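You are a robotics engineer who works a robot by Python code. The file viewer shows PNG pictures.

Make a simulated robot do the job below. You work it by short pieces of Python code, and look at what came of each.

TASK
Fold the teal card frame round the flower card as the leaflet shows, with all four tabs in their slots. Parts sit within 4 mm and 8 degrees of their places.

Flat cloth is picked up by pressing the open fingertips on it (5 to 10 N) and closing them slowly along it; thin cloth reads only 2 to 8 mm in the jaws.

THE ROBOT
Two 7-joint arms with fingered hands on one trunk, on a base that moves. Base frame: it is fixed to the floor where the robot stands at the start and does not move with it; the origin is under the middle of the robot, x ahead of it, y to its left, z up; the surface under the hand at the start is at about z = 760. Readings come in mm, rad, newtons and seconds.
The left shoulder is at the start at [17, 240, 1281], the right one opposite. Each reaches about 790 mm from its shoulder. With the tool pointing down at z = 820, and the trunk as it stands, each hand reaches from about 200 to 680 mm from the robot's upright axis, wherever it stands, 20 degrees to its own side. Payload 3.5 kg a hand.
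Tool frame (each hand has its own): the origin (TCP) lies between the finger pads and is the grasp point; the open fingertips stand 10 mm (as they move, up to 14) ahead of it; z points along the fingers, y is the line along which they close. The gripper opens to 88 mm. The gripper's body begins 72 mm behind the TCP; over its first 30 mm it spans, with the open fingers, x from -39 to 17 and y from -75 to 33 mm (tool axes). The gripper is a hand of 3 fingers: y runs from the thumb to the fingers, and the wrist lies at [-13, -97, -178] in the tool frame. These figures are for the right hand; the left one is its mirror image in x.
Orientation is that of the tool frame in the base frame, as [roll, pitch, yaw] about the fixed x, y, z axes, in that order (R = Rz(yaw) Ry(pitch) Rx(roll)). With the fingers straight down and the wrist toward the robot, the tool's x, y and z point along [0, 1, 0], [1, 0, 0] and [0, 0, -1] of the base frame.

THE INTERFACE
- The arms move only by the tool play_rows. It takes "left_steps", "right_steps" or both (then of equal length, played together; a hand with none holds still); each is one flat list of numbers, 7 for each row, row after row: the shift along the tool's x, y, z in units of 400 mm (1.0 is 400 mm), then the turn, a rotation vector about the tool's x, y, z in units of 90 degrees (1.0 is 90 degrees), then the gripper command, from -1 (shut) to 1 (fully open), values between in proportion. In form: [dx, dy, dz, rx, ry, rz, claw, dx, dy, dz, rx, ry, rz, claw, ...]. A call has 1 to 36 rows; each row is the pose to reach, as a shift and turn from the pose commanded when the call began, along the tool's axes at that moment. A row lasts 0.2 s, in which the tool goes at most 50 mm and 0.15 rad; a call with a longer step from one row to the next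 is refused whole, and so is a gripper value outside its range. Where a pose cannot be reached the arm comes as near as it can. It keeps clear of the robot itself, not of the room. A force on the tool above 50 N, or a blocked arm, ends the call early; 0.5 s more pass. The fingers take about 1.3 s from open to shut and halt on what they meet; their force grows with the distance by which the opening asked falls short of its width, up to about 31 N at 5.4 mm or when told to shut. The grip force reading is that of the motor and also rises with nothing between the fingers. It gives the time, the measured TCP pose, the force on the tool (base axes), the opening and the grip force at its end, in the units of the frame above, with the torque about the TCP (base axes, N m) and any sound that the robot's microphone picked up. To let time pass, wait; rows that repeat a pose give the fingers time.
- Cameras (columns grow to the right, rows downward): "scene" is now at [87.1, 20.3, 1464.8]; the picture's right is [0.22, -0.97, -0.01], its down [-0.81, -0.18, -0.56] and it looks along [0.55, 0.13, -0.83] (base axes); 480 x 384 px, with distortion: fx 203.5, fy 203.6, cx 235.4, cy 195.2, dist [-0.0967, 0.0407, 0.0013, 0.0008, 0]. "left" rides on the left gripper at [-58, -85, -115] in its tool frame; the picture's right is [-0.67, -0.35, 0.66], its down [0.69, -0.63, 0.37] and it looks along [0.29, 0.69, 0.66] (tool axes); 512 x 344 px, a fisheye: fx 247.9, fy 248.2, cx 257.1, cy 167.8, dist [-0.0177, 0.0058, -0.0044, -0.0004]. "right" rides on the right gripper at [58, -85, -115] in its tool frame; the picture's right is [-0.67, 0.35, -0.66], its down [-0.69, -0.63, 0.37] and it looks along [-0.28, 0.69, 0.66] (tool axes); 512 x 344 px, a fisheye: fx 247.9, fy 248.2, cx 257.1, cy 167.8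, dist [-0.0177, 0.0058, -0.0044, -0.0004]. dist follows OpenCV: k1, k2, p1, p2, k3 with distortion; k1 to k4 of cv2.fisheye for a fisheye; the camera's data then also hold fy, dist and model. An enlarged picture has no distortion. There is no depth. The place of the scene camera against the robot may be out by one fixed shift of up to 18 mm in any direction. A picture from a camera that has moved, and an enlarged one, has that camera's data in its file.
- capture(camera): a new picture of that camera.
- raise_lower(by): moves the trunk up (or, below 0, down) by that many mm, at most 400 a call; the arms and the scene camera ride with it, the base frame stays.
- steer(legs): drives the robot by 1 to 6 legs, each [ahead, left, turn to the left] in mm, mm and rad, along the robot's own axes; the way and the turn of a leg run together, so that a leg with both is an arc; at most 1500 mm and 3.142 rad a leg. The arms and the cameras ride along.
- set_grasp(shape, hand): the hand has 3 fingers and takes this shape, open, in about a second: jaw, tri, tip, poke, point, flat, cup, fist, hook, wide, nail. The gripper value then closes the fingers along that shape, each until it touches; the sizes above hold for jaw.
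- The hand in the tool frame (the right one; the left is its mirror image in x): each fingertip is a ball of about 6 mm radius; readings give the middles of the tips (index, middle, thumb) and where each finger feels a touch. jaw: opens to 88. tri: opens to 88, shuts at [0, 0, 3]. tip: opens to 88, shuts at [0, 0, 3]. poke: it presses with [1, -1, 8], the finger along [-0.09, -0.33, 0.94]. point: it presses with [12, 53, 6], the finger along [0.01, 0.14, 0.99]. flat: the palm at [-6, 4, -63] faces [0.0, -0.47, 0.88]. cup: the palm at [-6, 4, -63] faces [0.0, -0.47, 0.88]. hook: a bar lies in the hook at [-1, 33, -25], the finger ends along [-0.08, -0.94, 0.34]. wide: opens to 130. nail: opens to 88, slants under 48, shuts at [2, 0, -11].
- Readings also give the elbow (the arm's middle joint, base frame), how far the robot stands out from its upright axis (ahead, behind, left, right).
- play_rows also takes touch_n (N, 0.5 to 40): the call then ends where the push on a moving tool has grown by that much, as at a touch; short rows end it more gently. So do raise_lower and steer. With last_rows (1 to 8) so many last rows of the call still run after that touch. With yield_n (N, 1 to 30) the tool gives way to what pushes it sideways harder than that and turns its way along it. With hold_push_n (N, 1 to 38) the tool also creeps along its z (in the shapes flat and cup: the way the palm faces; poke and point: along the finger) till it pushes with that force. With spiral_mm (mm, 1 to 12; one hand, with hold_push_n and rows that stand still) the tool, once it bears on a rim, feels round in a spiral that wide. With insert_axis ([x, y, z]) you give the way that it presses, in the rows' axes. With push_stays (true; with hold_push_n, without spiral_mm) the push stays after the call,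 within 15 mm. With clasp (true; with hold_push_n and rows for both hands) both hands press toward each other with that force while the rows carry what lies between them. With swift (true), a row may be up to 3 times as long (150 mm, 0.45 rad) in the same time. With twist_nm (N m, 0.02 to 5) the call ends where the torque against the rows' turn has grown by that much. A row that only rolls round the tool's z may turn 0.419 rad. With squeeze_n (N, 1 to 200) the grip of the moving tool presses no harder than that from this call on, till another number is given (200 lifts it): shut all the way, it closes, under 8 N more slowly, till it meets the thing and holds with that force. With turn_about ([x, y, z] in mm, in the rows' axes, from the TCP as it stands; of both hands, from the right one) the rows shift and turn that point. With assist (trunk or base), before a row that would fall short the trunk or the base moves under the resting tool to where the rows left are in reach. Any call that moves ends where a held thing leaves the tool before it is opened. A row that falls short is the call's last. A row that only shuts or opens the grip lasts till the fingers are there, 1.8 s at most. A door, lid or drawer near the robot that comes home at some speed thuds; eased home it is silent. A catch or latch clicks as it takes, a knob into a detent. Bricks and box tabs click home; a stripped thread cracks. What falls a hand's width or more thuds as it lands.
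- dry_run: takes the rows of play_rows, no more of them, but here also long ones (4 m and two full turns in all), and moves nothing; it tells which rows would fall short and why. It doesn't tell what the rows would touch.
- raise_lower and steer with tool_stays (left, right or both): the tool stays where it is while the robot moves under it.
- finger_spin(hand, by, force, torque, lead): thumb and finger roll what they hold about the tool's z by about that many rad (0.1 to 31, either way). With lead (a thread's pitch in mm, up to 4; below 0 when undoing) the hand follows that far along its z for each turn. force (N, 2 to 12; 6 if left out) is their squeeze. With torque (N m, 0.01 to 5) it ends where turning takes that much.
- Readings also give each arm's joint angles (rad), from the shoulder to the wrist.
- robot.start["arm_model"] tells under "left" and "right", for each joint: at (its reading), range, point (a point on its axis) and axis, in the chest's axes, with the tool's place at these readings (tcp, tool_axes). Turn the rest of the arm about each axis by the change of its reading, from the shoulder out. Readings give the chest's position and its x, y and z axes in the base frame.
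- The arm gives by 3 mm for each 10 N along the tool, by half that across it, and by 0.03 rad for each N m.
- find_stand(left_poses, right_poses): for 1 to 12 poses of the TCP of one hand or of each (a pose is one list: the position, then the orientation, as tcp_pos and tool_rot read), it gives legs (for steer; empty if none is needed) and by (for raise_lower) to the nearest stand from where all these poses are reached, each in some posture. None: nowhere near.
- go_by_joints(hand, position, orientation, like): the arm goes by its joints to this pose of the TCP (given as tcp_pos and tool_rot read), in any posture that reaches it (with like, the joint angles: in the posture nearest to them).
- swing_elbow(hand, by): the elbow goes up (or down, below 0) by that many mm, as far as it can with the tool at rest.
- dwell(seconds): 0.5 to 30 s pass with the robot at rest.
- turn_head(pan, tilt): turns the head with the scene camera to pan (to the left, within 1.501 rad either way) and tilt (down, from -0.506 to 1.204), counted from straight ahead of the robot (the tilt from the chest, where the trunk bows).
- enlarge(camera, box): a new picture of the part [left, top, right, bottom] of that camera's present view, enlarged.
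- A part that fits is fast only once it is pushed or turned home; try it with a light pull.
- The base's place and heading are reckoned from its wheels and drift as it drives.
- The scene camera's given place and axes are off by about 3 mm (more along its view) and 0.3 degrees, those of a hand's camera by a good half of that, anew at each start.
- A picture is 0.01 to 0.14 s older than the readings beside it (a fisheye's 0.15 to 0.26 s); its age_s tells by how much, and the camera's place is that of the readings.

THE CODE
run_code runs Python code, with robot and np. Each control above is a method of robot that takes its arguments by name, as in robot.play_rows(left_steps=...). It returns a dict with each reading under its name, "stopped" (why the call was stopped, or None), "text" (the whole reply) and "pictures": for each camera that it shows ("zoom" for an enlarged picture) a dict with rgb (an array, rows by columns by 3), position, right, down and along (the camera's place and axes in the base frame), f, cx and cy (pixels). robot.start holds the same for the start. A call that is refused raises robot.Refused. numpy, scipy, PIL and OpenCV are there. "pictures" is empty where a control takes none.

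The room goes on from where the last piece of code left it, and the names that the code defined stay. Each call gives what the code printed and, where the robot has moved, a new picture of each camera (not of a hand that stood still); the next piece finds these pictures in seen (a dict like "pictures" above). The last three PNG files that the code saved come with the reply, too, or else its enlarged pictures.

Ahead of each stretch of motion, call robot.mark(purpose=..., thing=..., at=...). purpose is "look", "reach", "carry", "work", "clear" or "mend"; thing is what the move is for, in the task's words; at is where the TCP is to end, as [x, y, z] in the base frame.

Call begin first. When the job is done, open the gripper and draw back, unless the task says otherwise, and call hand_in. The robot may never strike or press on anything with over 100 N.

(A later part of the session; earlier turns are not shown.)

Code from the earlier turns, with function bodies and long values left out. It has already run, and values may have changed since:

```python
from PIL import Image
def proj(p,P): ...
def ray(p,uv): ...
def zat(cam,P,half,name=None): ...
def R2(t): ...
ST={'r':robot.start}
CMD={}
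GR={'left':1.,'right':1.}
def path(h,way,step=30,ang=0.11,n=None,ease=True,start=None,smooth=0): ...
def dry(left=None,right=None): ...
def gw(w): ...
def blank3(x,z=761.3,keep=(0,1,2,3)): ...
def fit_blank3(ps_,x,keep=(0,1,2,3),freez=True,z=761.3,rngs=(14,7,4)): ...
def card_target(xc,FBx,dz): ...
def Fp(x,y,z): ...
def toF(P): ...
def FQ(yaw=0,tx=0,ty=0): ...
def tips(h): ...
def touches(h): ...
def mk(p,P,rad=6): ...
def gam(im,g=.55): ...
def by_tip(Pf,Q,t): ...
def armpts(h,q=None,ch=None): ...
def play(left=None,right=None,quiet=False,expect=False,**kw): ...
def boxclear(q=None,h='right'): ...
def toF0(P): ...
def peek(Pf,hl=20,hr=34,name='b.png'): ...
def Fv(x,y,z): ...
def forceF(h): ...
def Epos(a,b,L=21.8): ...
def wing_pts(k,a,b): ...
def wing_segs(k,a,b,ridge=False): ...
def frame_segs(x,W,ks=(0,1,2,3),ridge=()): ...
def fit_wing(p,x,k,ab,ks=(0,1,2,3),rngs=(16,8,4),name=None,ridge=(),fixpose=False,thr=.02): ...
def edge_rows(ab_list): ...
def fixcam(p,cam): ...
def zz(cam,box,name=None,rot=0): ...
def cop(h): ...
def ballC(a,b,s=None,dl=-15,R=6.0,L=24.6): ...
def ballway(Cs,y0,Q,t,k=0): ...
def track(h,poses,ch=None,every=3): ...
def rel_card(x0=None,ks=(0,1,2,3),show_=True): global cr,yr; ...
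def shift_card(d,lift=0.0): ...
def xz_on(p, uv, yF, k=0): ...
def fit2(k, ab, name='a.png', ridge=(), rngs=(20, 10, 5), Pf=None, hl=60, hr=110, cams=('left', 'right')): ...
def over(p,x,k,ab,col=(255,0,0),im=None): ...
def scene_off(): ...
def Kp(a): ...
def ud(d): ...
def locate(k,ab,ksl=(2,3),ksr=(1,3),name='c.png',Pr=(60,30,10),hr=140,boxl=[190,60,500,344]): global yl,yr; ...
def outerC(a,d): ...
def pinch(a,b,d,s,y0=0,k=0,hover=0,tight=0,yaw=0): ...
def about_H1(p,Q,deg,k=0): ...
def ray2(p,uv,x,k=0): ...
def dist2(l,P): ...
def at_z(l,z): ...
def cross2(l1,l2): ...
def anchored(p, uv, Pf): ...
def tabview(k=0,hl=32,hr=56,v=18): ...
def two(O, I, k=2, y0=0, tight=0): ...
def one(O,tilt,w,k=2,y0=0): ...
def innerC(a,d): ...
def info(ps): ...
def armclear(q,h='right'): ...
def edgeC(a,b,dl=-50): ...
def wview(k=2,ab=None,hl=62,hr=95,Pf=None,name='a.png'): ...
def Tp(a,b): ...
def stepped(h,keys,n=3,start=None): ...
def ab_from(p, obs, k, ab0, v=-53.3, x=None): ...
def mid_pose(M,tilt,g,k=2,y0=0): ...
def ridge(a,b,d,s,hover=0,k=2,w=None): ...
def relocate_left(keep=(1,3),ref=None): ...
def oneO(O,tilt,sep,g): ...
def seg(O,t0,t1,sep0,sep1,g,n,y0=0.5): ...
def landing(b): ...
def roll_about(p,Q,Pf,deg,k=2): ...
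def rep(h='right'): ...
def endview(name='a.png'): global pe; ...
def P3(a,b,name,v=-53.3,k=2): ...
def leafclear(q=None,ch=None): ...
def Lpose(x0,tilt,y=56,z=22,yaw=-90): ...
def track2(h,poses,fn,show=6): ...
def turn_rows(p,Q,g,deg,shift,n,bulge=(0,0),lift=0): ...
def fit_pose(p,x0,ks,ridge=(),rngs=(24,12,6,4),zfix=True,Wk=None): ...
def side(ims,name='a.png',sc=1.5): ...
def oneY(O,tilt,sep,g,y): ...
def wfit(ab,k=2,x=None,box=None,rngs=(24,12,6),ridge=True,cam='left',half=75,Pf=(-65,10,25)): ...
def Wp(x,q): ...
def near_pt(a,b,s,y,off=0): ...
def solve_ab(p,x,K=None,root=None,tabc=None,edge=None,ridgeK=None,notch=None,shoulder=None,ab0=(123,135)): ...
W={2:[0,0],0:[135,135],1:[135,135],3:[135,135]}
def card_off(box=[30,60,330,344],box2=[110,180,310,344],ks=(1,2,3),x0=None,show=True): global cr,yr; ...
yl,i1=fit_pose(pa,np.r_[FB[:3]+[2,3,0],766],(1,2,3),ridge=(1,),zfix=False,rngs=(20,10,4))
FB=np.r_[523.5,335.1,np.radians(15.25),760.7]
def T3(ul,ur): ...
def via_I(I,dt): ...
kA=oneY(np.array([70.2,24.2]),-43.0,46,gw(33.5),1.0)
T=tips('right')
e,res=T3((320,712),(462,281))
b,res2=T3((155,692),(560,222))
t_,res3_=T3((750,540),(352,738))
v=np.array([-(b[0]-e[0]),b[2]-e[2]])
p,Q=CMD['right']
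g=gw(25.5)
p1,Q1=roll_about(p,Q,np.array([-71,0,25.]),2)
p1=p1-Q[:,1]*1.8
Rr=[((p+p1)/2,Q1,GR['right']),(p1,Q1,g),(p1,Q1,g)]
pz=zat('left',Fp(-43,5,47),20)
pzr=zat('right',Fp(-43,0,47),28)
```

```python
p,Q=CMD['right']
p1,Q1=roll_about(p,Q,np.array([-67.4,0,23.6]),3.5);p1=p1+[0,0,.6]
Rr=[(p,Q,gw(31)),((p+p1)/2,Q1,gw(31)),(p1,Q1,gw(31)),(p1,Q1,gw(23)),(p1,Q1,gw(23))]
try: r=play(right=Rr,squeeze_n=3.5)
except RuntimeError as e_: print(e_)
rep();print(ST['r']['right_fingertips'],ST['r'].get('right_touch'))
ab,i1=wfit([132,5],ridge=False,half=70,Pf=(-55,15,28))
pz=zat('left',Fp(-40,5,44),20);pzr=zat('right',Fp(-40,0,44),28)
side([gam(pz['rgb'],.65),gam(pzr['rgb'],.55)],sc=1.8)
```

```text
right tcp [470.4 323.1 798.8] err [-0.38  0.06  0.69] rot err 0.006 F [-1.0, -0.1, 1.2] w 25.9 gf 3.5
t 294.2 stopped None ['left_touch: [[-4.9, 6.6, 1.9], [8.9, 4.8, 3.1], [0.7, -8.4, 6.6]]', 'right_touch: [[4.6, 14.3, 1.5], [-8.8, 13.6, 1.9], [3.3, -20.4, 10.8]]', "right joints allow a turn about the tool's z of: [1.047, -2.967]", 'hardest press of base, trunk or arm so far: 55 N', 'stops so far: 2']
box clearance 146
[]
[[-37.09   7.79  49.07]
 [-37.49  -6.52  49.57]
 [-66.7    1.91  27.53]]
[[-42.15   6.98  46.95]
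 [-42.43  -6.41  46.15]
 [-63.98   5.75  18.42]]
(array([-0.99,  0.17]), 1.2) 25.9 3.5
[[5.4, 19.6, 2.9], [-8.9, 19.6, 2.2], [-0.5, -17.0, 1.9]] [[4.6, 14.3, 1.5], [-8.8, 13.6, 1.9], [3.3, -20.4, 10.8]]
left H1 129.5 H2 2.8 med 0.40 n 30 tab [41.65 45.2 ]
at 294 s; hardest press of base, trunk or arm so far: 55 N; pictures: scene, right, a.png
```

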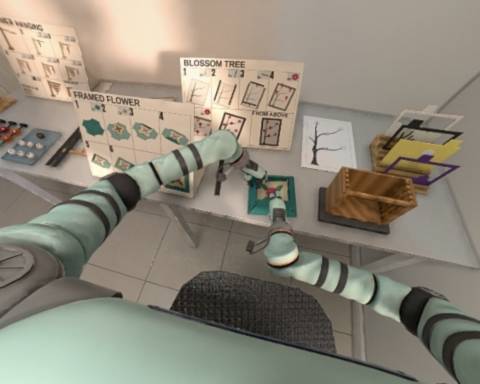

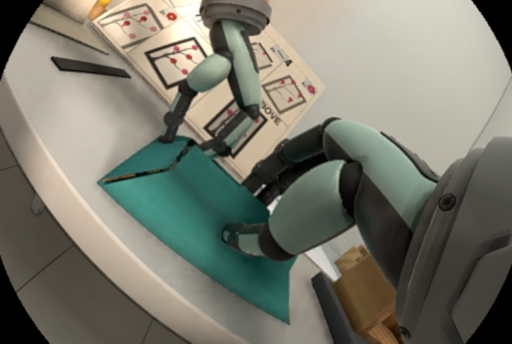

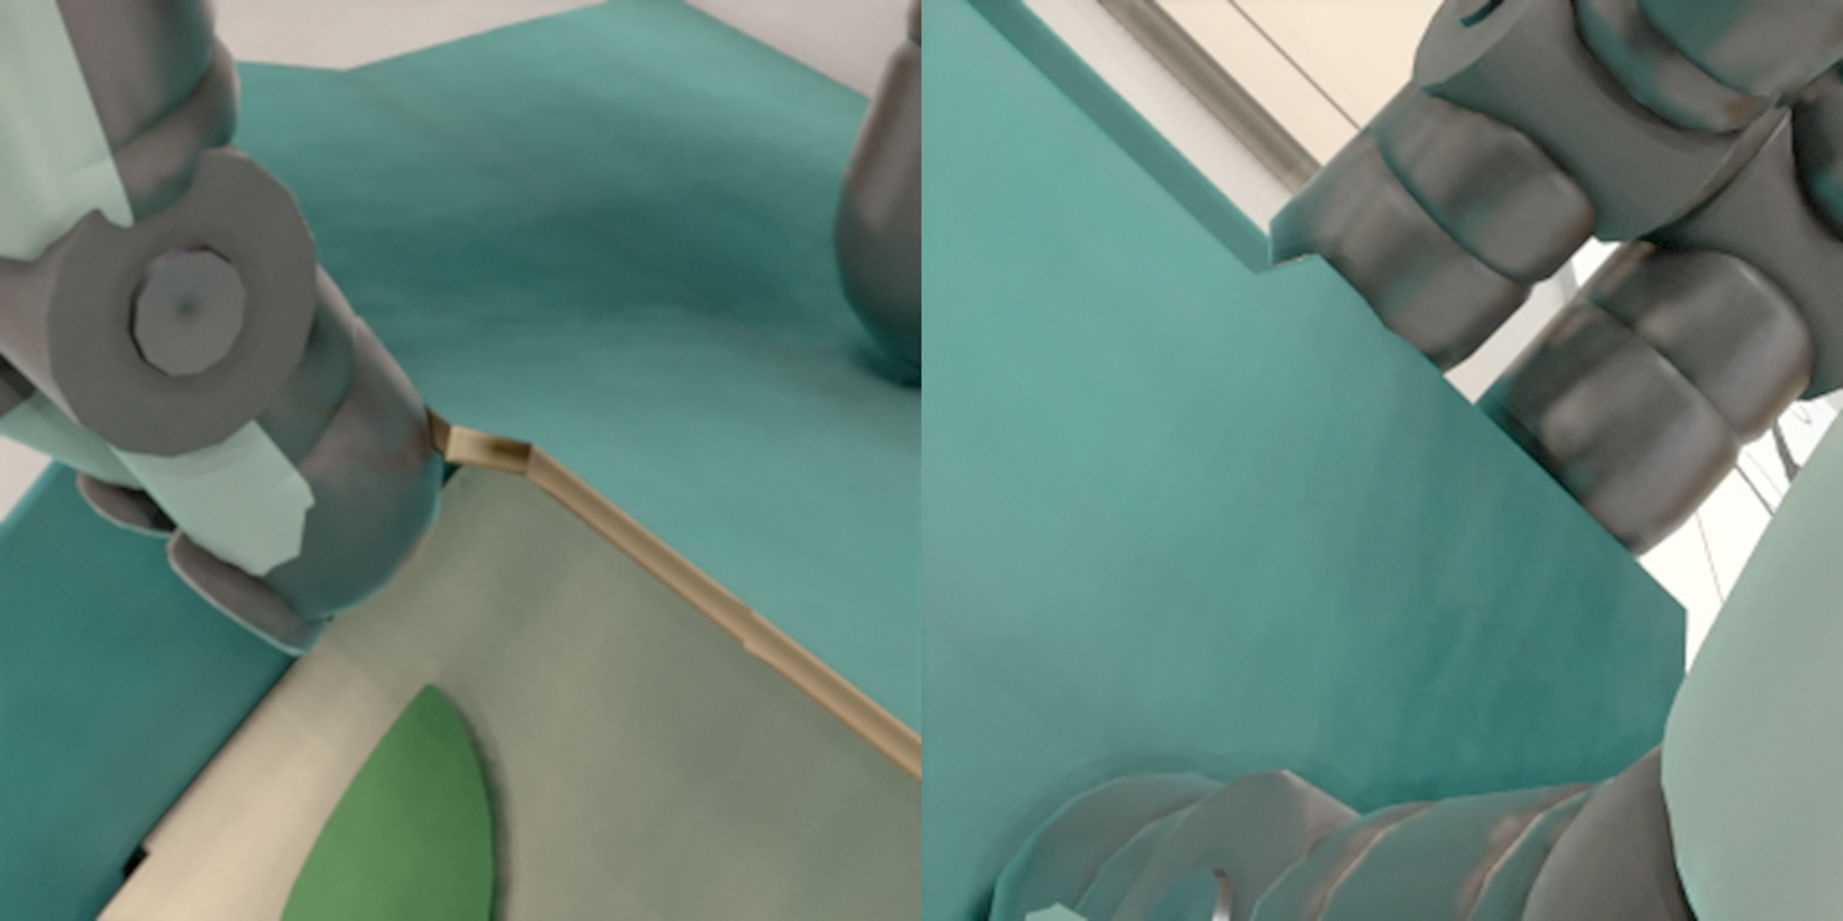

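```python
g=GR['right']
keys=[oneY(np.array(O_),t,sep,g,1.0) for O_,t,sep in [((69.6,24.2),-29,40.6),((71.6,24.2),-18.8,41.8),((73.2,24.4),-7,41.2),((74.2,24.6),2,40)]]
Rr=path('right',keys,n=11)
info([(*CMD['right'],g)]+keys)
try: r=play(right=Rr,squeeze_n=6.5)
except RuntimeError as e_: print(e_)
rep();print(ST['r']['right_fingertips'],ST['r'].get('right_touch'));info([(*CMD['right'],g)])
ab,i1=wfit([120,70],ridge=False,half=70,Pf=(-55,15,28));side([i1],sc=2)
```

```text
[-54.04   2.23  38.71] tilt -37 w 23.0
    [-53.3    2.    36.67] tilt -29 w 23.0
    [-52.78   2.    33.78] tilt -19 w 23.0
    [-53.12   2.    29.89] tilt -7 w 23.0
    [-54.11   2.    26.9 ] tilt 2 w 23.0
right tcp [470.6 322.6 791.5] err [-1.3  -0.51  0.12] rot err 0.015 F [-0.5, -0.5, -0.2] w 21.6 gf 0.2
t 297.1 stopped stopped in row 8 (right hand): the held thing left the tool; the commanded pose is now the measured one ['left_touch: [[-6.5, 6.4, 2.3], [9.2, 5.1, 2.6], [0.8, -8.7, 5.7]]', "right joints allow a turn about the tool's z of: [0.873, -3.491]", 'hardest press of base, trunk or arm so far: 55 N', 'stops so far: 2', 'stopped in row 8 (right hand): the held thing left the tool; the commanded pose is now the measured one']
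box clearance 123
STOP: stopped in row 8 (right hand): the held thing left the tool; the commanded pose is now the measured one
[]
[[-36.95   6.89  33.1 ]
 [-36.22  -7.21  32.74]
 [-71.57   1.63  24.85]]
[]
(array([-0.61, -0.35]), -0.2) 21.6 0.2
[[5.0, 17.1, 3.3], [-9.1, 17.7, 3.8], [-0.2, -18.5, 2.8]] None
    [-54.33   1.85  32.1 ] tilt -14 w 23.0
left H1 126.7 H2 63.0 med 0.64 n 39 tab [35.32 23.92]
at 297 s; hardest press of base, trunk or arm so far: 55 N; pictures: scene, right, a.png
```

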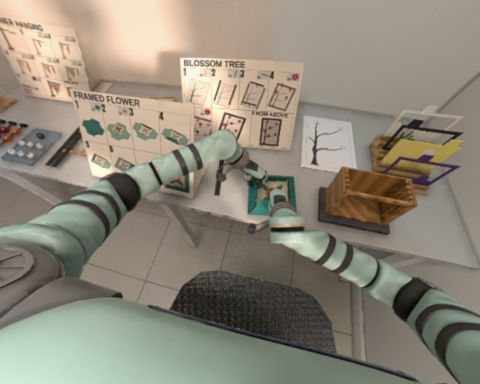

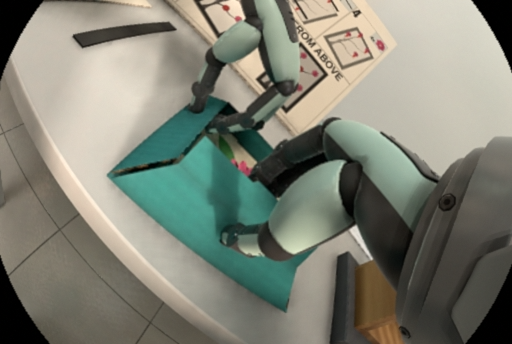

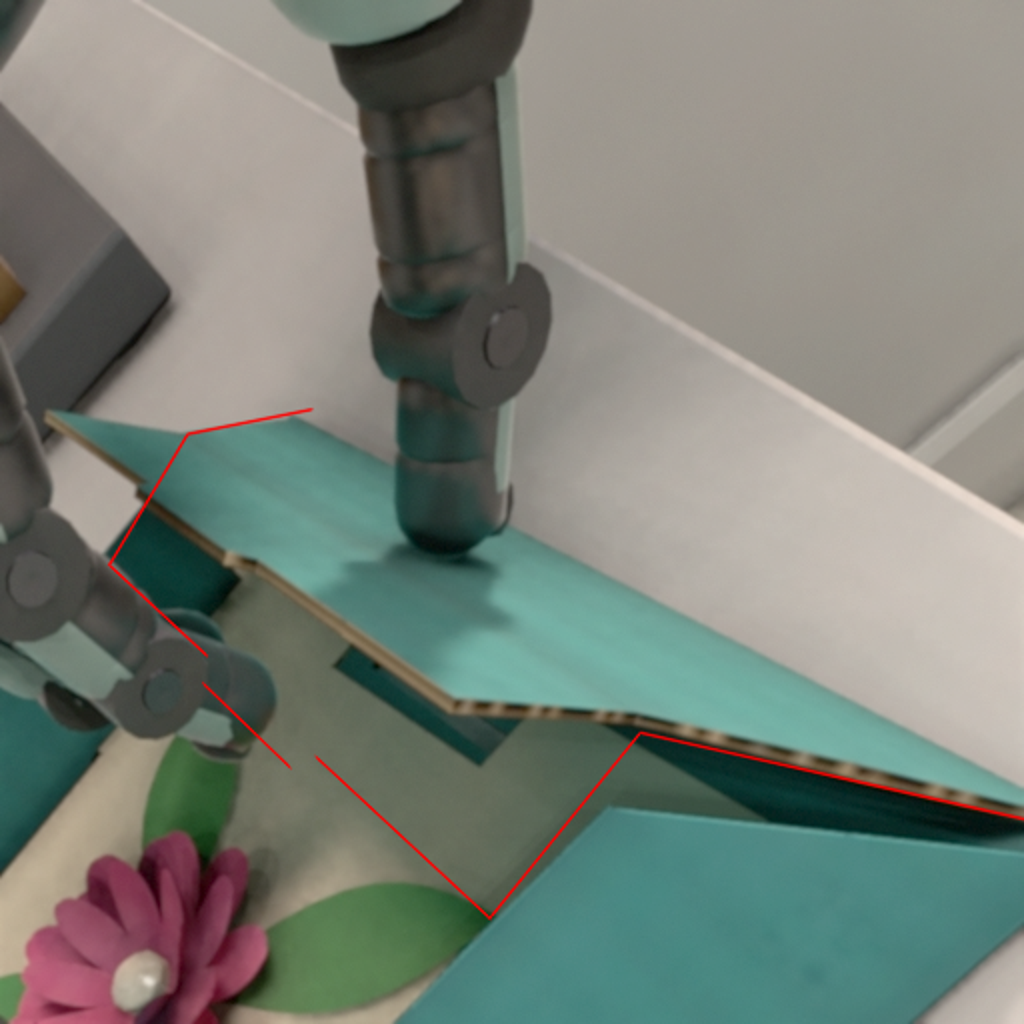

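```python
M0=np.array([80,.65])+51*ud(101)
k1=mid_pose(np.array([63.5,37.5]),3,gw(23),y0=1);k2=mid_pose(M0,27,gw(20),y0=1)
Rr=path('right',[k1,k2],n=10,smooth=.3)
for x in Rr[::3]: print(toF(x[0]+x[1]@[0,-((x[2]+1)*22+6.5),3]).round(),toF(x[0]+x[1]@[0,((x[2]+1)*22+6.5),3]).round())
bend=[mid_pose(Kp(a)+17*ud(a+b),t,gw(0),y0=1) for a,b,t in [(94,25,31),(86,48,36),(78,68,41),(70,88,46)]]
track2('right',Rr+bend,boxclear);d_=dry(right=Rr+bend)
```

```text
[-73.   2.  27.] [-38.   2.  34.]
[-81.   2.  37.] [-45.   2.  36.]
[-84.   2.  49.] [-51.   2.  40.]
[-85.   2.  58.] [-56.   2.  43.]
right clear [119. 108.  96.  82.  72.  63.  51.  46.] min 46 margin 0.42 err 0.0 [ 0.81  0.07 -0.6   1.29  1.52 -2.44  1.64]
every row is in reach
right fingertips at the last pose, as now bent (base frame): [[460.0, 325.0, 787.0], [463.0, 311.0, 786.0], [437.0, 313.0, 813.0]]
at 297 s; hardest press of base, trunk or arm so far: 55 N; pictures: scene
```

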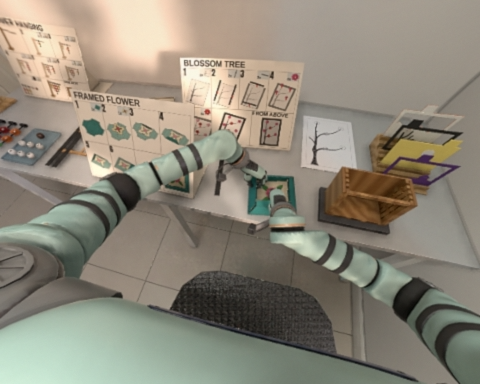

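```python
robot.mark(purpose='mend',thing='right wing of the teal card frame (pinch its inner panel)',at=list(k2[0]))
Rr2=Rr+[(k2[0],k2[1],gw(8)),(k2[0],k2[1],gw(0)),(k2[0],k2[1],gw(0))]
try: r=play(right=Rr2,squeeze_n=8)
except RuntimeError as e_: print(e_)
rep();print(ST['r']['right_fingertips'],ST['r'].get('right_touch'))
ab,i1=wfit([98,10],ridge=False,half=75,Pf=(-68,15,32));side([i1],sc=2)
```

```text
right tcp [457.3 317.5 813.9] err [ 0.81 -1.4   1.11] rot err 0.004 F [0.2, 0.2, 0.4] w 0.0 gf 8.3
t 301.3 stopped None ['left_touch: [[-5.0, 5.9, 2.9], [9.6, 5.5, 4.0], [1.7, -8.0, 6.3]]', 'right_touch: [[5.4, 0.6, 4.3], [-9.3, 1.9, 3.8], [0.1, -0.5, 1.6]]', "right joints allow a turn about the tool's z of: [0.873, -2.269]", 'hardest press of base, trunk or arm so far: 55 N', 'stops so far: 2']
box clearance 64
[]
[[-65.02   5.55  49.24]
 [-65.95  -8.86  48.85]
 [-74.81   0.41  53.56]]
[[-69.93   5.83  50.4 ]
 [-68.49  -8.87  50.25]
 [-69.67   0.53  53.3 ]]
(array([0.25, 0.14]), 0.4) 0.0 8.3
[[5.1, 5.5, 3.1], [-9.3, 4.8, 3.9], [0.0, -5.2, 3.7]] [[5.4, 0.6, 4.3], [-9.3, 1.9, 3.8], [0.1, -0.5, 1.6]]
left H1 100.7 H2 1.9 med 0.40 n 51 tab [68.28 58.26]
at 301 s; hardest press of base, trunk or arm so far: 55 N; pictures: scene, right, a.png
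```

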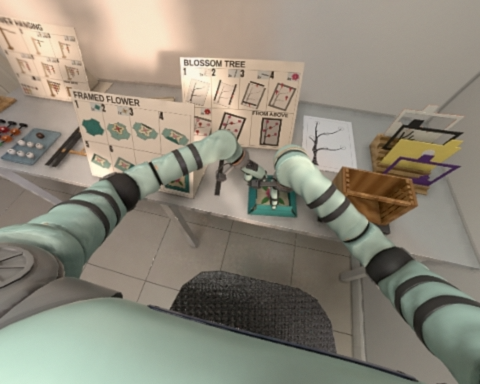

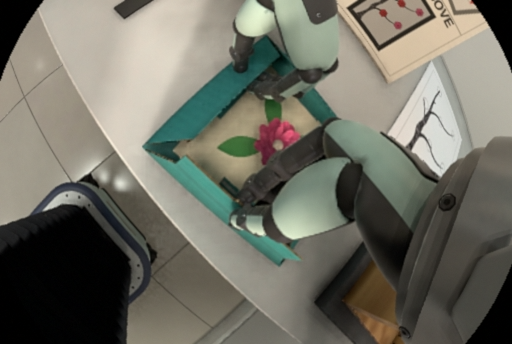

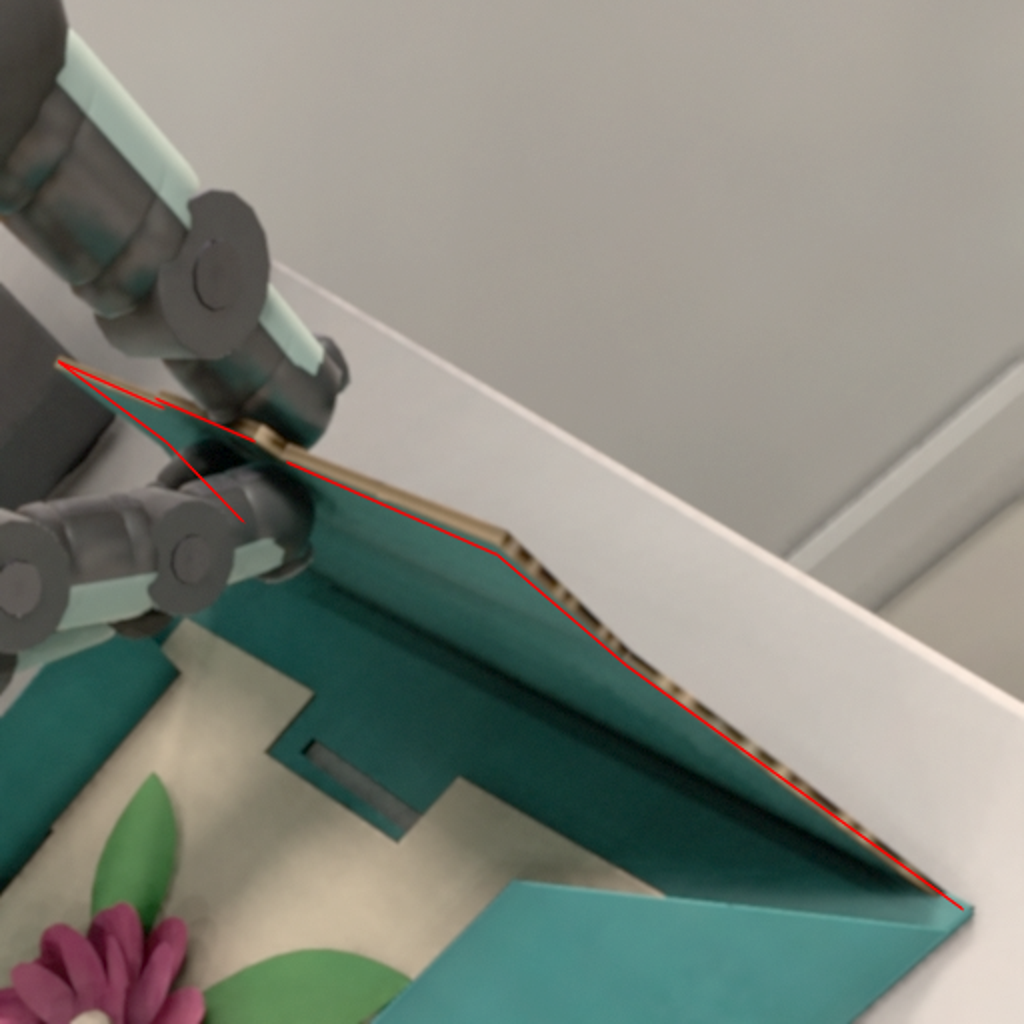

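```python
bend=[mid_pose(Kp(a)+17.5*ud(a+b)+[0,-.8],t,gw(0),y0=1) for a,b,t in [(98,8,37),(92,30,42),(85,52,45),(78,70,47),(71,87,48)]]
Rr=path('right',bend[:1],n=3,ease=False)+path('right',bend[1:],n=10,start=bend[0],ease=False)
track2('right',Rr,boxclear)
robot.mark(purpose='work',thing='right wing of the teal card frame',at=list(Rr[-1][0]))
try: r=play(right=Rr,squeeze_n=12)
except RuntimeError as e_: print(e_)
rep();print(ST['r']['right_fingertips'],ST['r'].get('right_touch'));info([(*CMD['right'],GR['right'])])
ab,i1=wfit([72,85],ridge=False,half=75,Pf=(-72,15,28));side([i1],sc=2)
```

```text
right clear [58. 50. 47. 44. 42. 40. 38. 38.] min 38 margin 0.48 err 0.0 [ 0.87  0.12 -0.68  1.25  1.61 -2.38  1.64]
right tcp [455.1 318.2 801.3] err [2.25 0.29 1.15] rot err 0.003 F [0.2, 1.1, 4.6] w 0.0 gf 12.1
t 304.4 stopped None ['left_touch: [[-5.3, 6.3, 2.6], [8.9, 6.2, 4.3], [-0.4, -7.8, 5.4]]', 'right_touch: [[4.0, 1.2, 2.8], [-8.3, 1.0, 1.7], [0.0, -1.2, 3.2]]', "right joints allow a turn about the tool's z of: [0.524, -1.571]", 'hardest press of base, trunk or arm so far: 55 N', 'stops so far: 2']
box clearance 35
[]
[[-70.57   5.69  36.67]
 [-70.14  -7.61  37.21]
 [-74.84   1.9   42.92]]
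[[-71.71   5.69  39.14]
 [-71.05  -6.61  40.02]
 [-73.62   1.69  40.66]]
(array([0.48, 1.01]), 4.6) 0.0 12.1
[[4.0, 3.8, 3.6], [-9.3, 3.7, 2.9], [0.2, -3.7, 2.6]] [[4.0, 1.2, 2.8], [-8.3, 1.0, 1.7], [0.0, -1.2, 3.2]]
    [-72.68   2.    40.75] tilt 48 w 0.0
left H1 79.4 H2 75.8 med 0.76 n 47 tab [63.99 44.59]
at 304 s; hardest press of base, trunk or arm so far: 55 N; pictures: scene, right, a.png
```

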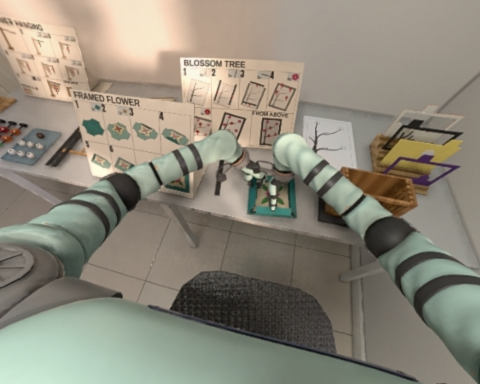

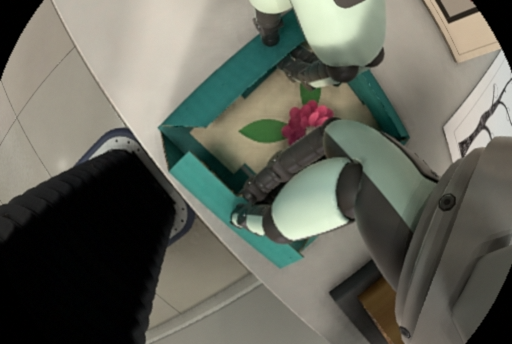

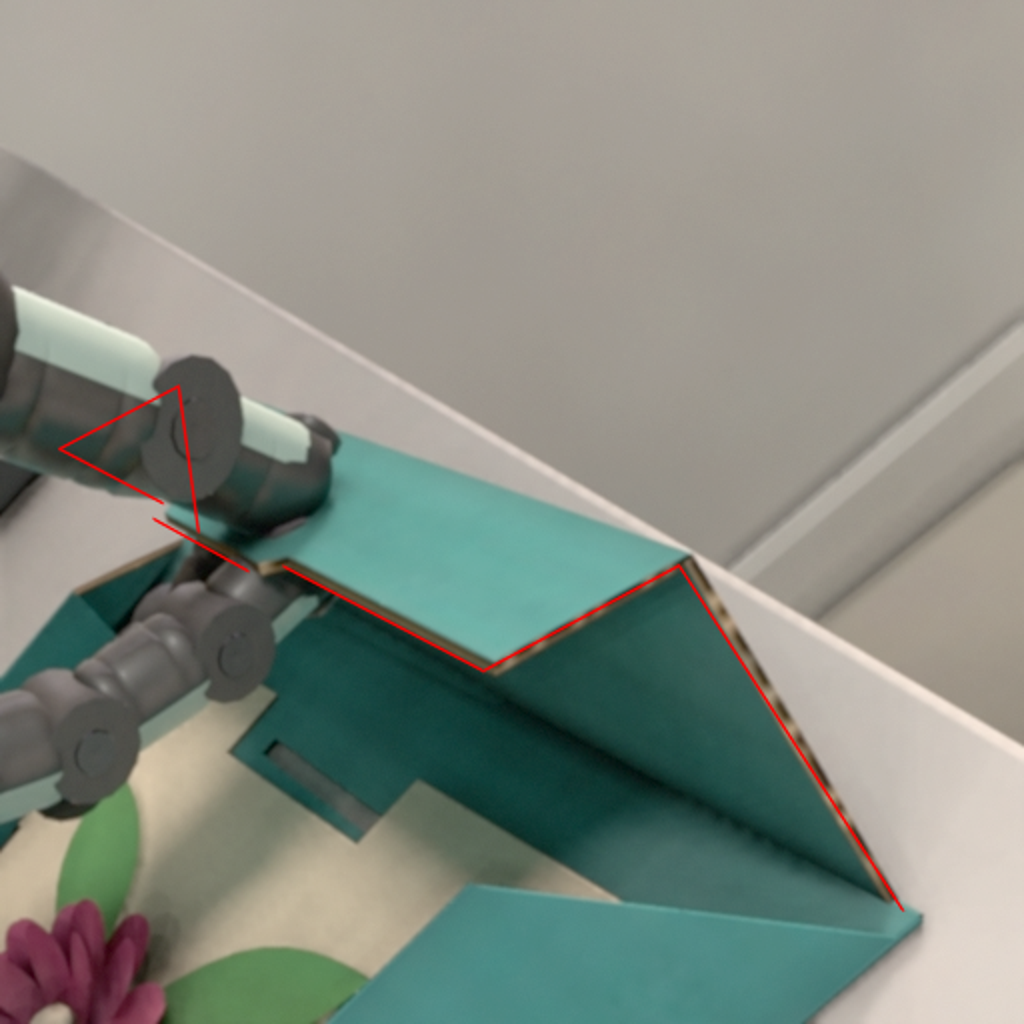

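```python
pw=zat('left',Fp(-68+(-4),15,28),75)
def on_y(p,uv,y):
    d=ray(p,uv)[0];c=toF(p['position']);dd=np.r_[R2(-FB[2])@d[:2],d[2]];t=(y-c[1])/dd[1];return c+t*dd
pw=zat('left',Fp(-40,10,35),75);Image.fromarray(gam(pw['rgb'],.7)).resize((1024,1024),Image.BICUBIC).save('a.png')
print(proj(pw,[Fp(*t) for t in tips('right')])*2)
for x_ in (-60,-40,-20,0):
    print(x_,[np.round(proj(pw,Fp(x_,12,z_))[0]*2) for z_ in (20,30,40,50)])
```

```text
[[631.35 374.49]
 [567.88 345.66]
 [613.82 295.  ]]
-60 [array([663., 557.]), array([622., 505.]), array([577., 448.]), array([529., 385.])]
-40 [array([545., 684.]), array([501., 639.]), array([453., 589.]), array([400., 536.])]
-20 [array([435., 803.]), array([388., 764.]), array([337., 722.]), array([281., 676.])]
0 [array([331., 915.]), array([282., 881.]), array([228., 845.]), array([170., 805.])]
at 304 s; hardest press of base, trunk or arm so far: 55 N; pictures: a.png
```

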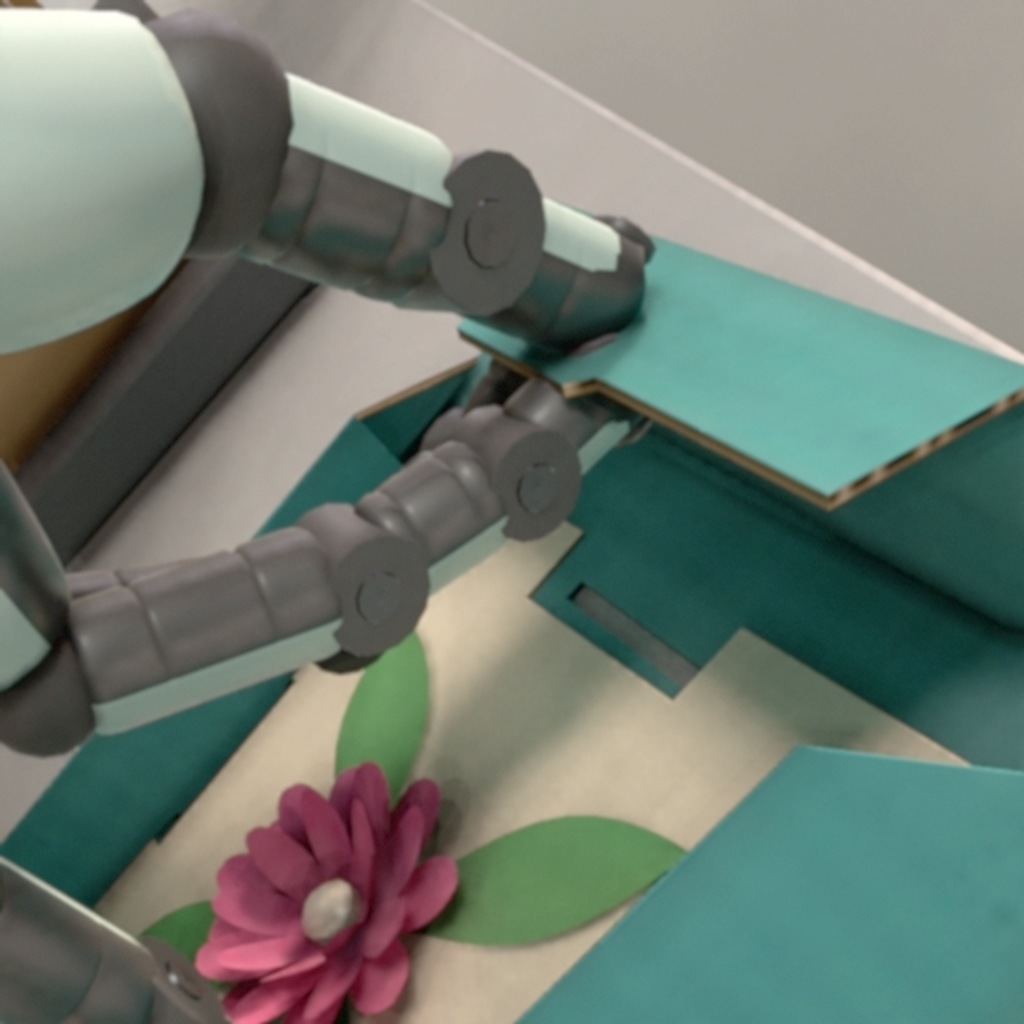

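```python
bend=[mid_pose(Kp(a)+15*ud(a+b)+[1.5,-1.2],t,gw(0),y0=1) for a,b,t in [(72,90,50),(62,107,54)]]
Rr=path('right',bend,n=6)
track2('right',Rr,boxclear)
try: r=play(right=Rr,squeeze_n=12)
except RuntimeError as e_: print(e_)
rep();info([(*CMD['right'],GR['right'])])
ab,i1=wfit([63,104],ridge=False,half=75,Pf=(-76,15,26));side([i1],sc=2)
```

```text
right clear [33. 33. 32. 31. 31. 30. 30.] min 30 margin 0.57 err 0.0 [ 0.95  0.17 -0.82  1.14  1.76 -2.28  1.61]
right tcp [446.3 316.2 793.8] err [0.9  0.32 0.13] rot err 0.005 F [0.2, 0.5, 3.7] w 0.0 gf 12.0
t 305.9 stopped None ['left_touch: [[-4.7, 6.2, 2.7], [9.0, 6.0, 3.7], [-0.2, -8.4, 6.4]]', 'right_touch: [[3.9, 1.0, 1.3], [-8.2, 1.6, 2.0], [-0.4, -0.9, 2.9]]', "right joints allow a turn about the tool's z of: [0.698, -1.396]", 'hardest press of base, trunk or arm so far: 55 N', 'stops so far: 2']
box clearance 31
[]
[[-78.77   6.96  27.62]
 [-79.12  -7.03  28.98]
 [-83.72   2.27  35.89]]
[[-79.93   5.97  32.83]
 [-80.14  -6.13  31.94]
 [-82.33   1.67  33.44]]
(array([0.32, 0.43]), 3.7) 0.0 12.0
    [-80.4    2.    34.27] tilt 54 w 0.0
left H1 59.3 H2 111.7 med 0.73 n 50 tab [73.16 33.92]
at 306 s; hardest press of base, trunk or arm so far: 55 N; pictures: scene, right, a.png
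```

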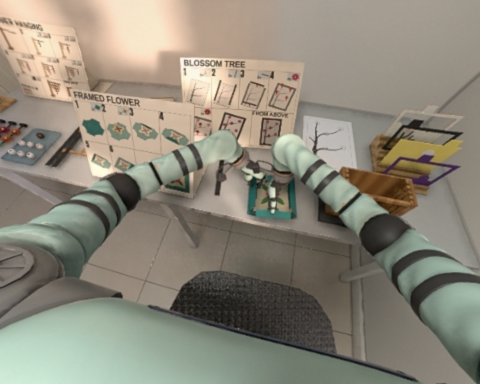

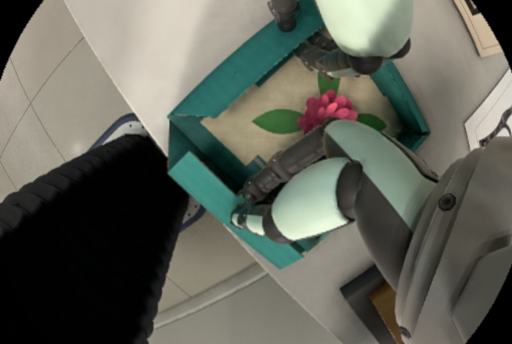

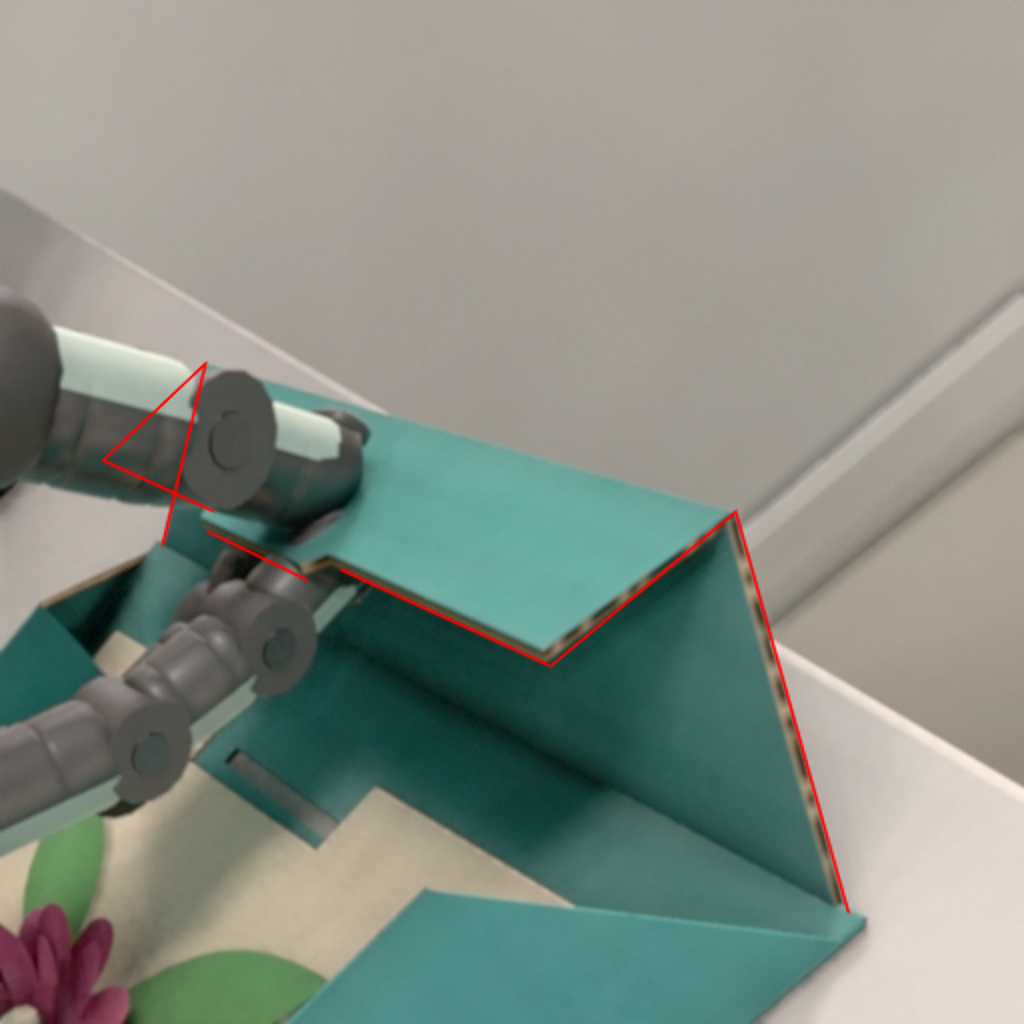

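```python
def TF(T,F_,y0=0.5):
    T=np.array(T,float);F_=np.array(F_,float);v=T-F_;sep=np.linalg.norm(v);t=np.degrees(np.arctan2(v[1],v[0]))
    return mid_pose((T+F_)/2,t,gw(sep-12.5),y0=y0)
k0=mid_pose(np.array([73,39.0]),48,gw(0),y0=1);k1=mid_pose(np.array([68,40.0]),40,gw(14),y0=1);k2=TF((88,53),(39,34))
Rr=path('right',[k0],n=2,ease=False)+[(a,b,c) for a,b,c in path('right',[k1],n=2,start=k0,ease=False)]+path('right',[k2],n=5,start=k1,ease=False)
Rr[2]=(Rr[2][0],Rr[2][1],gw(10))
track2('right',Rr,boxclear)
robot.mark(purpose='reach',thing='right wing of the teal card frame (thumb round to its outer panel)',at=list(k2[0]))
try: r=play(right=Rr,squeeze_n=5)
except RuntimeError as e_: print(e_)
rep()
ab,i1=wfit([88,72],ridge=False,half=75,Pf=(-68,15,28));side([i1],sc=2)
```

```text
right clear [32. 34. 36. 39. 42. 47. 51. 56. 61. 61.] min 32 margin 0.59 err 0.0 [ 0.79  0.31 -0.89  1.69  1.18 -2.03  1.66]
right tcp [462.9 319.  807.1] err [ 0.01 -1.13  1.4 ] rot err 0.002 F [0.2, -0.3, -0.3] w 39.2 gf 0.1
t 308.6 stopped None ['left_touch: [[-5.0, 6.0, 2.5], [9.4, 5.1, 4.1], [0.4, -8.1, 5.7]]', "right joints allow a turn about the tool's z of: [0.698, -2.443]", 'hardest press of base, trunk or arm so far: 55 N', 'stops so far: 2']
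box clearance 61
[]
[[-39.38   5.37  35.35]
 [-40.35  -8.03  36.77]
 [-88.68   0.55  54.55]]
[]
(array([ 0.11, -0.34]), -0.3) 39.2 0.1
left H1 88.7 H2 59.3 med 0.32 n 48 tab [59.94 47.88]
at 309 s; hardest press of base, trunk or arm so far: 55 N; pictures: scene, right, a.png
```

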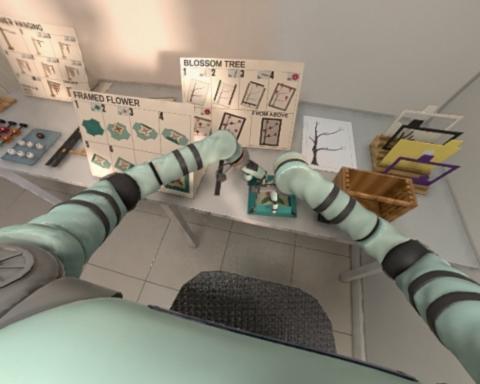

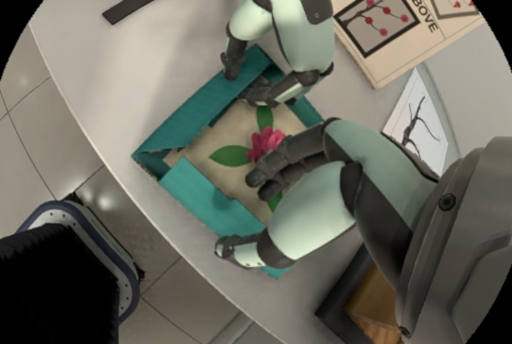

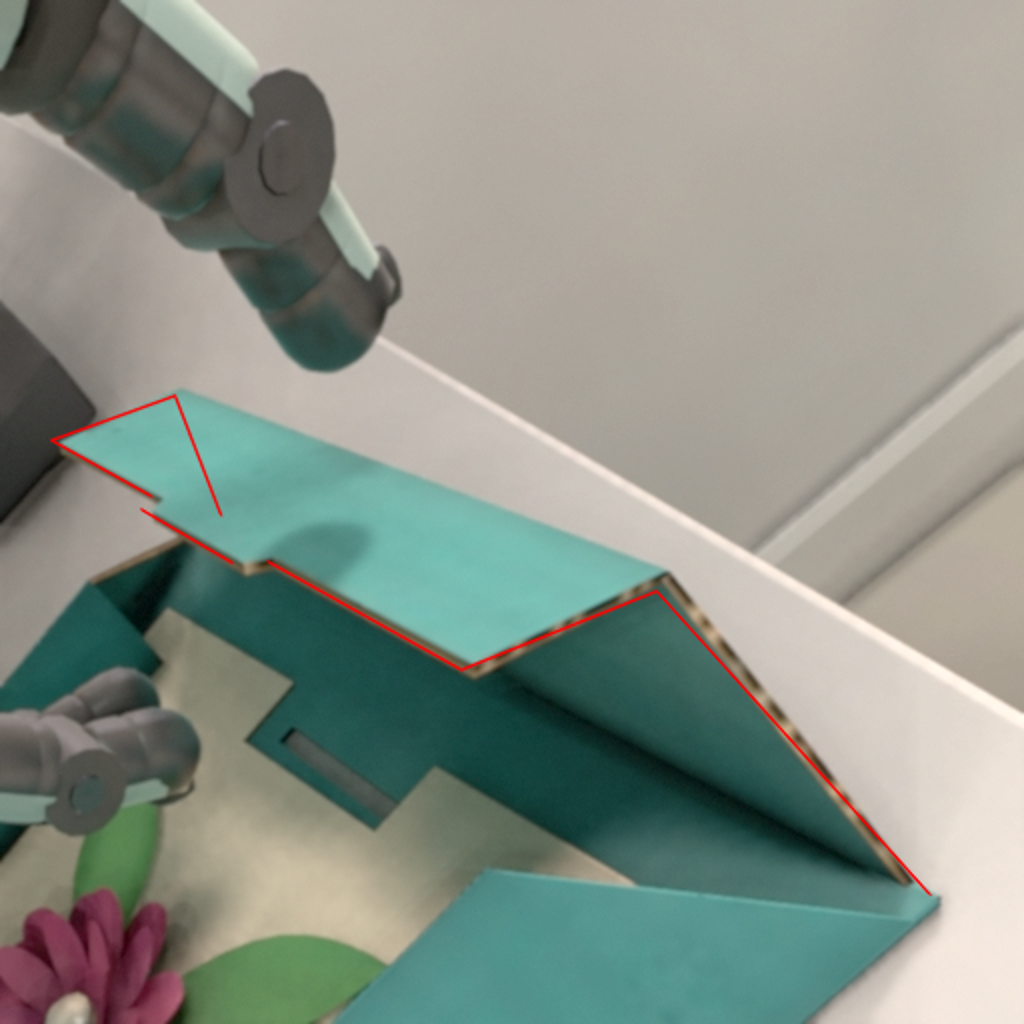

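```python
O=np.array([71.8,25.0]);Y=-.7
ka=oneY(O,-28,27.4,gw(15.6),Y)
keys=[TF((93,40),(42,45),0),TF((90,28),(47,55),0),TF((80,26),(46.5,51),-.3),ka]
Rr=path('right',keys,n=15,smooth=.15)
kb=oneY(O+[.3,-.3],-4,24.4,gw(12.4),Y)
seg2=path('right',[kb],n=6,start=ka,ease=False);seg2=[(a,b,ka[2] if i<2 else kb[2]) for i,(a,b,c) in enumerate(seg2)]
track2('right',Rr+seg2,boxclear)
robot.mark(purpose='work',thing='right wing of the teal card frame',at=list(kb[0]))
try: r=play(right=Rr+seg2,squeeze_n=5)
except RuntimeError as e_: print(e_)
rep();info([(*CMD['right'],GR['right'])])
ab,i1=wfit([123,95],ridge=False,half=70,Pf=(-55,15,24));side([i1],sc=2)
```

```text
right clear [ 65.  86. 115. 144. 148. 135. 113.  98.] min 65 margin 0.54 err 0.0 [ 0.68  0.42 -1.11  1.88  0.55 -1.72  1.75]
right tcp [464.7 319.2 789.8] err [-0.7  -0.37  1.86] rot err 0.004 F [0.7, 0.1, 0.7] w 16.8 gf 5.3
t 313.3 stopped None ['left_touch: [[-5.4, 6.2, 2.9], [9.5, 6.0, 3.0], [-0.1, -7.6, 6.0]]', 'right_touch: [[5.0, 8.8, 6.1], [-12.7, 10.7, 9.0], [0.2, -4.6, 4.2]]', "right joints allow a turn about the tool's z of: [0.873, -1.222]", 'hardest press of base, trunk or arm so far: 55 N', 'stops so far: 2']
box clearance 101
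[]
[[-50.48   5.04  28.7 ]
 [-48.11  -8.66  29.44]
 [-70.3   -0.18  28.37]]
[[-51.73   5.14  24.9 ]
 [-49.62 -12.55  22.12]
 [-65.22   0.33  25.9 ]]
(array([ 0.7 , -0.09]), 0.7) 16.8 5.3
    [-60.14   0.3   28.54] tilt -4 w 12.4
left H1 123.3 H2 92.3 med 0.29 n 44 tab [41.23 14.88]
at 313 s; hardest press of base, trunk or arm so far: 55 N; pictures: scene, right, a.png
```

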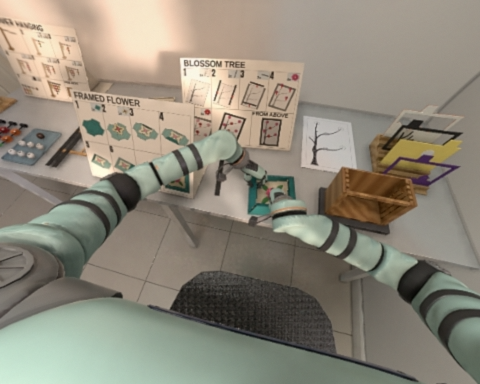

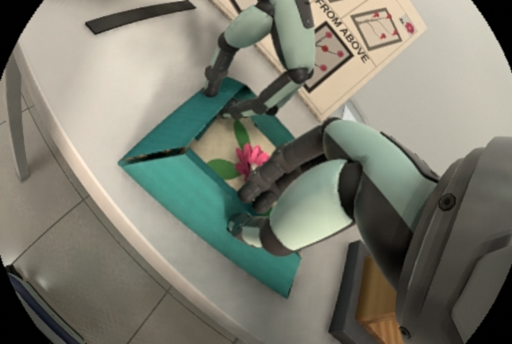

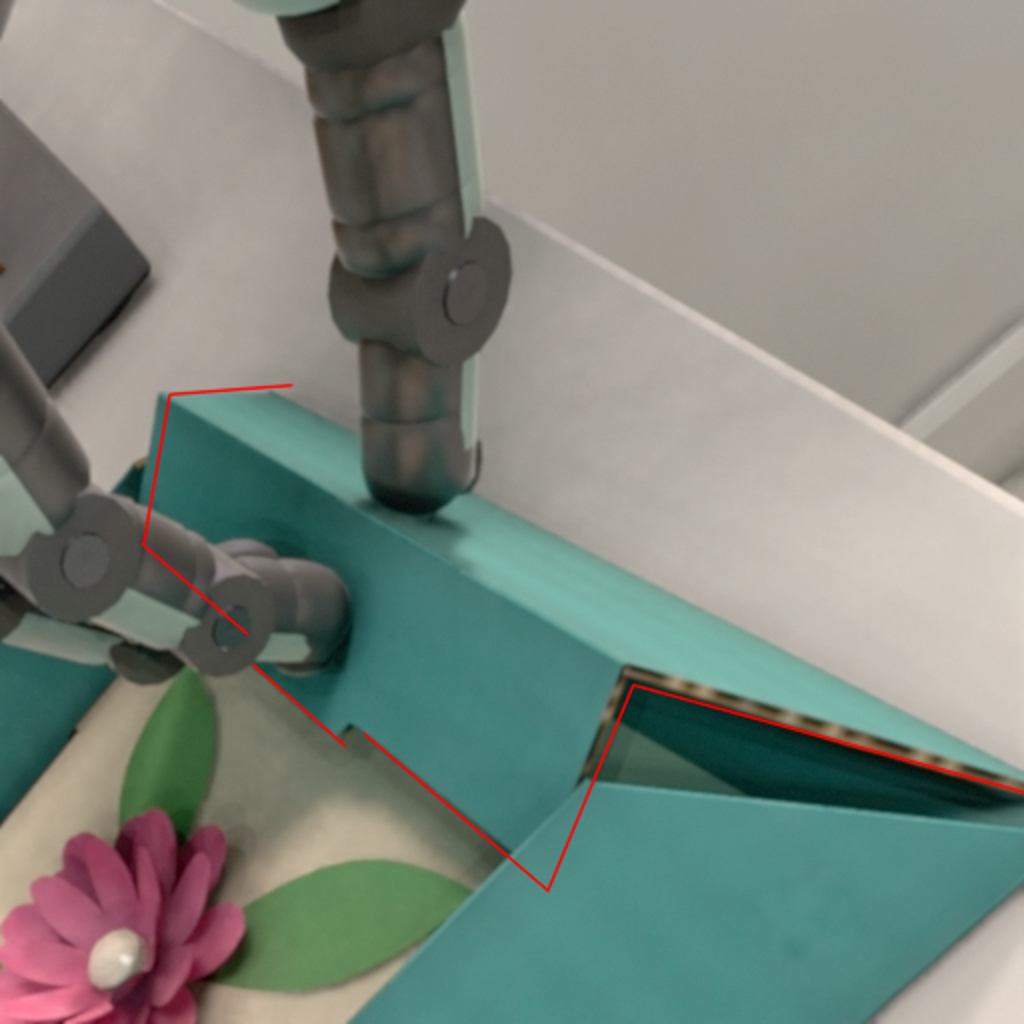

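```python
W[2]=[122,92]
pa=zz('left',[200,40,450,300]);yl,i1=fit_pose(pa,np.r_[yl[:4]],(1,3),ridge=(1,),zfix=False,rngs=(12,6,4))
pb=zz('right',[100,60,340,310]);yr,i2=fit_pose(pb,np.r_[FB[:3],762],(1,2),ridge=(1,2),zfix=False,rngs=(12,6,4))
print(FB[:2],np.degrees(FB[2]))
kc=mid_pose(np.array([62.3,22.6]),14,gw(7.5),y0=.2)
Rr=[(a,b,kc[2]) for a,b,_ in stepped('right',[kc],n=5)+[kc]]
try: r=play(right=Rr,squeeze_n=4.5)
except RuntimeError as e_: print(e_)
rep()
pz=zat('left',Fp(-56,28,10),30);Image.fromarray(gam(pz['rgb'],.55)).resize((1024,1024),Image.BICUBIC).save('a.png')
pa=zz('left',[200,40,450,300]);yl,i1=fit_pose(pa,np.r_[yl[:4]],(1,3),ridge=(1,),zfix=False,rngs=(12,6,4));side([i1,i2],'b.png')
```

```text
fit [528.06 338.2 ] deg 16.91 z 767.3 med 0.74 n 74
fit [522.82 333.34] deg 15.47 z 761.0 med 0.45 n 130
[523.5 335.1] 15.25
right tcp [464.4 318.8 788.3] err [ 0.62 -1.26  3.39] rot err 0.006 F [1.1, -0.4, 1.9] w 10.9 gf 4.9
t 315.0 stopped None ['left_touch: [[-4.6, 6.5, 2.5], [9.5, 5.9, 3.5], [0.7, -7.9, 5.9]]', 'right_touch: [[5.2, 6.3, 4.3], [-9.0, 5.5, 5.6], [-0.1, -2.2, 2.8]]', "right joints allow a turn about the tool's z of: [1.047, -2.618]", 'hardest press of base, trunk or arm so far: 55 N', 'stops so far: 2']
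box clearance 69
[]
[[-52.71   4.45  24.11]
 [-51.31  -9.95  23.88]
 [-69.17  -0.79  29.61]]
[[-56.23   5.05  23.24]
 [-57.32  -9.14  22.08]
 [-64.12  -0.27  26.71]]
(array([ 0.96, -0.68]), 1.9) 10.9 4.9
fit [527.71 340.78] deg 18.73 z 767.8 med 0.61 n 68
at 315 s; hardest press of base, trunk or arm so far: 55 N; pictures: scene, right, a.png, b.png
```

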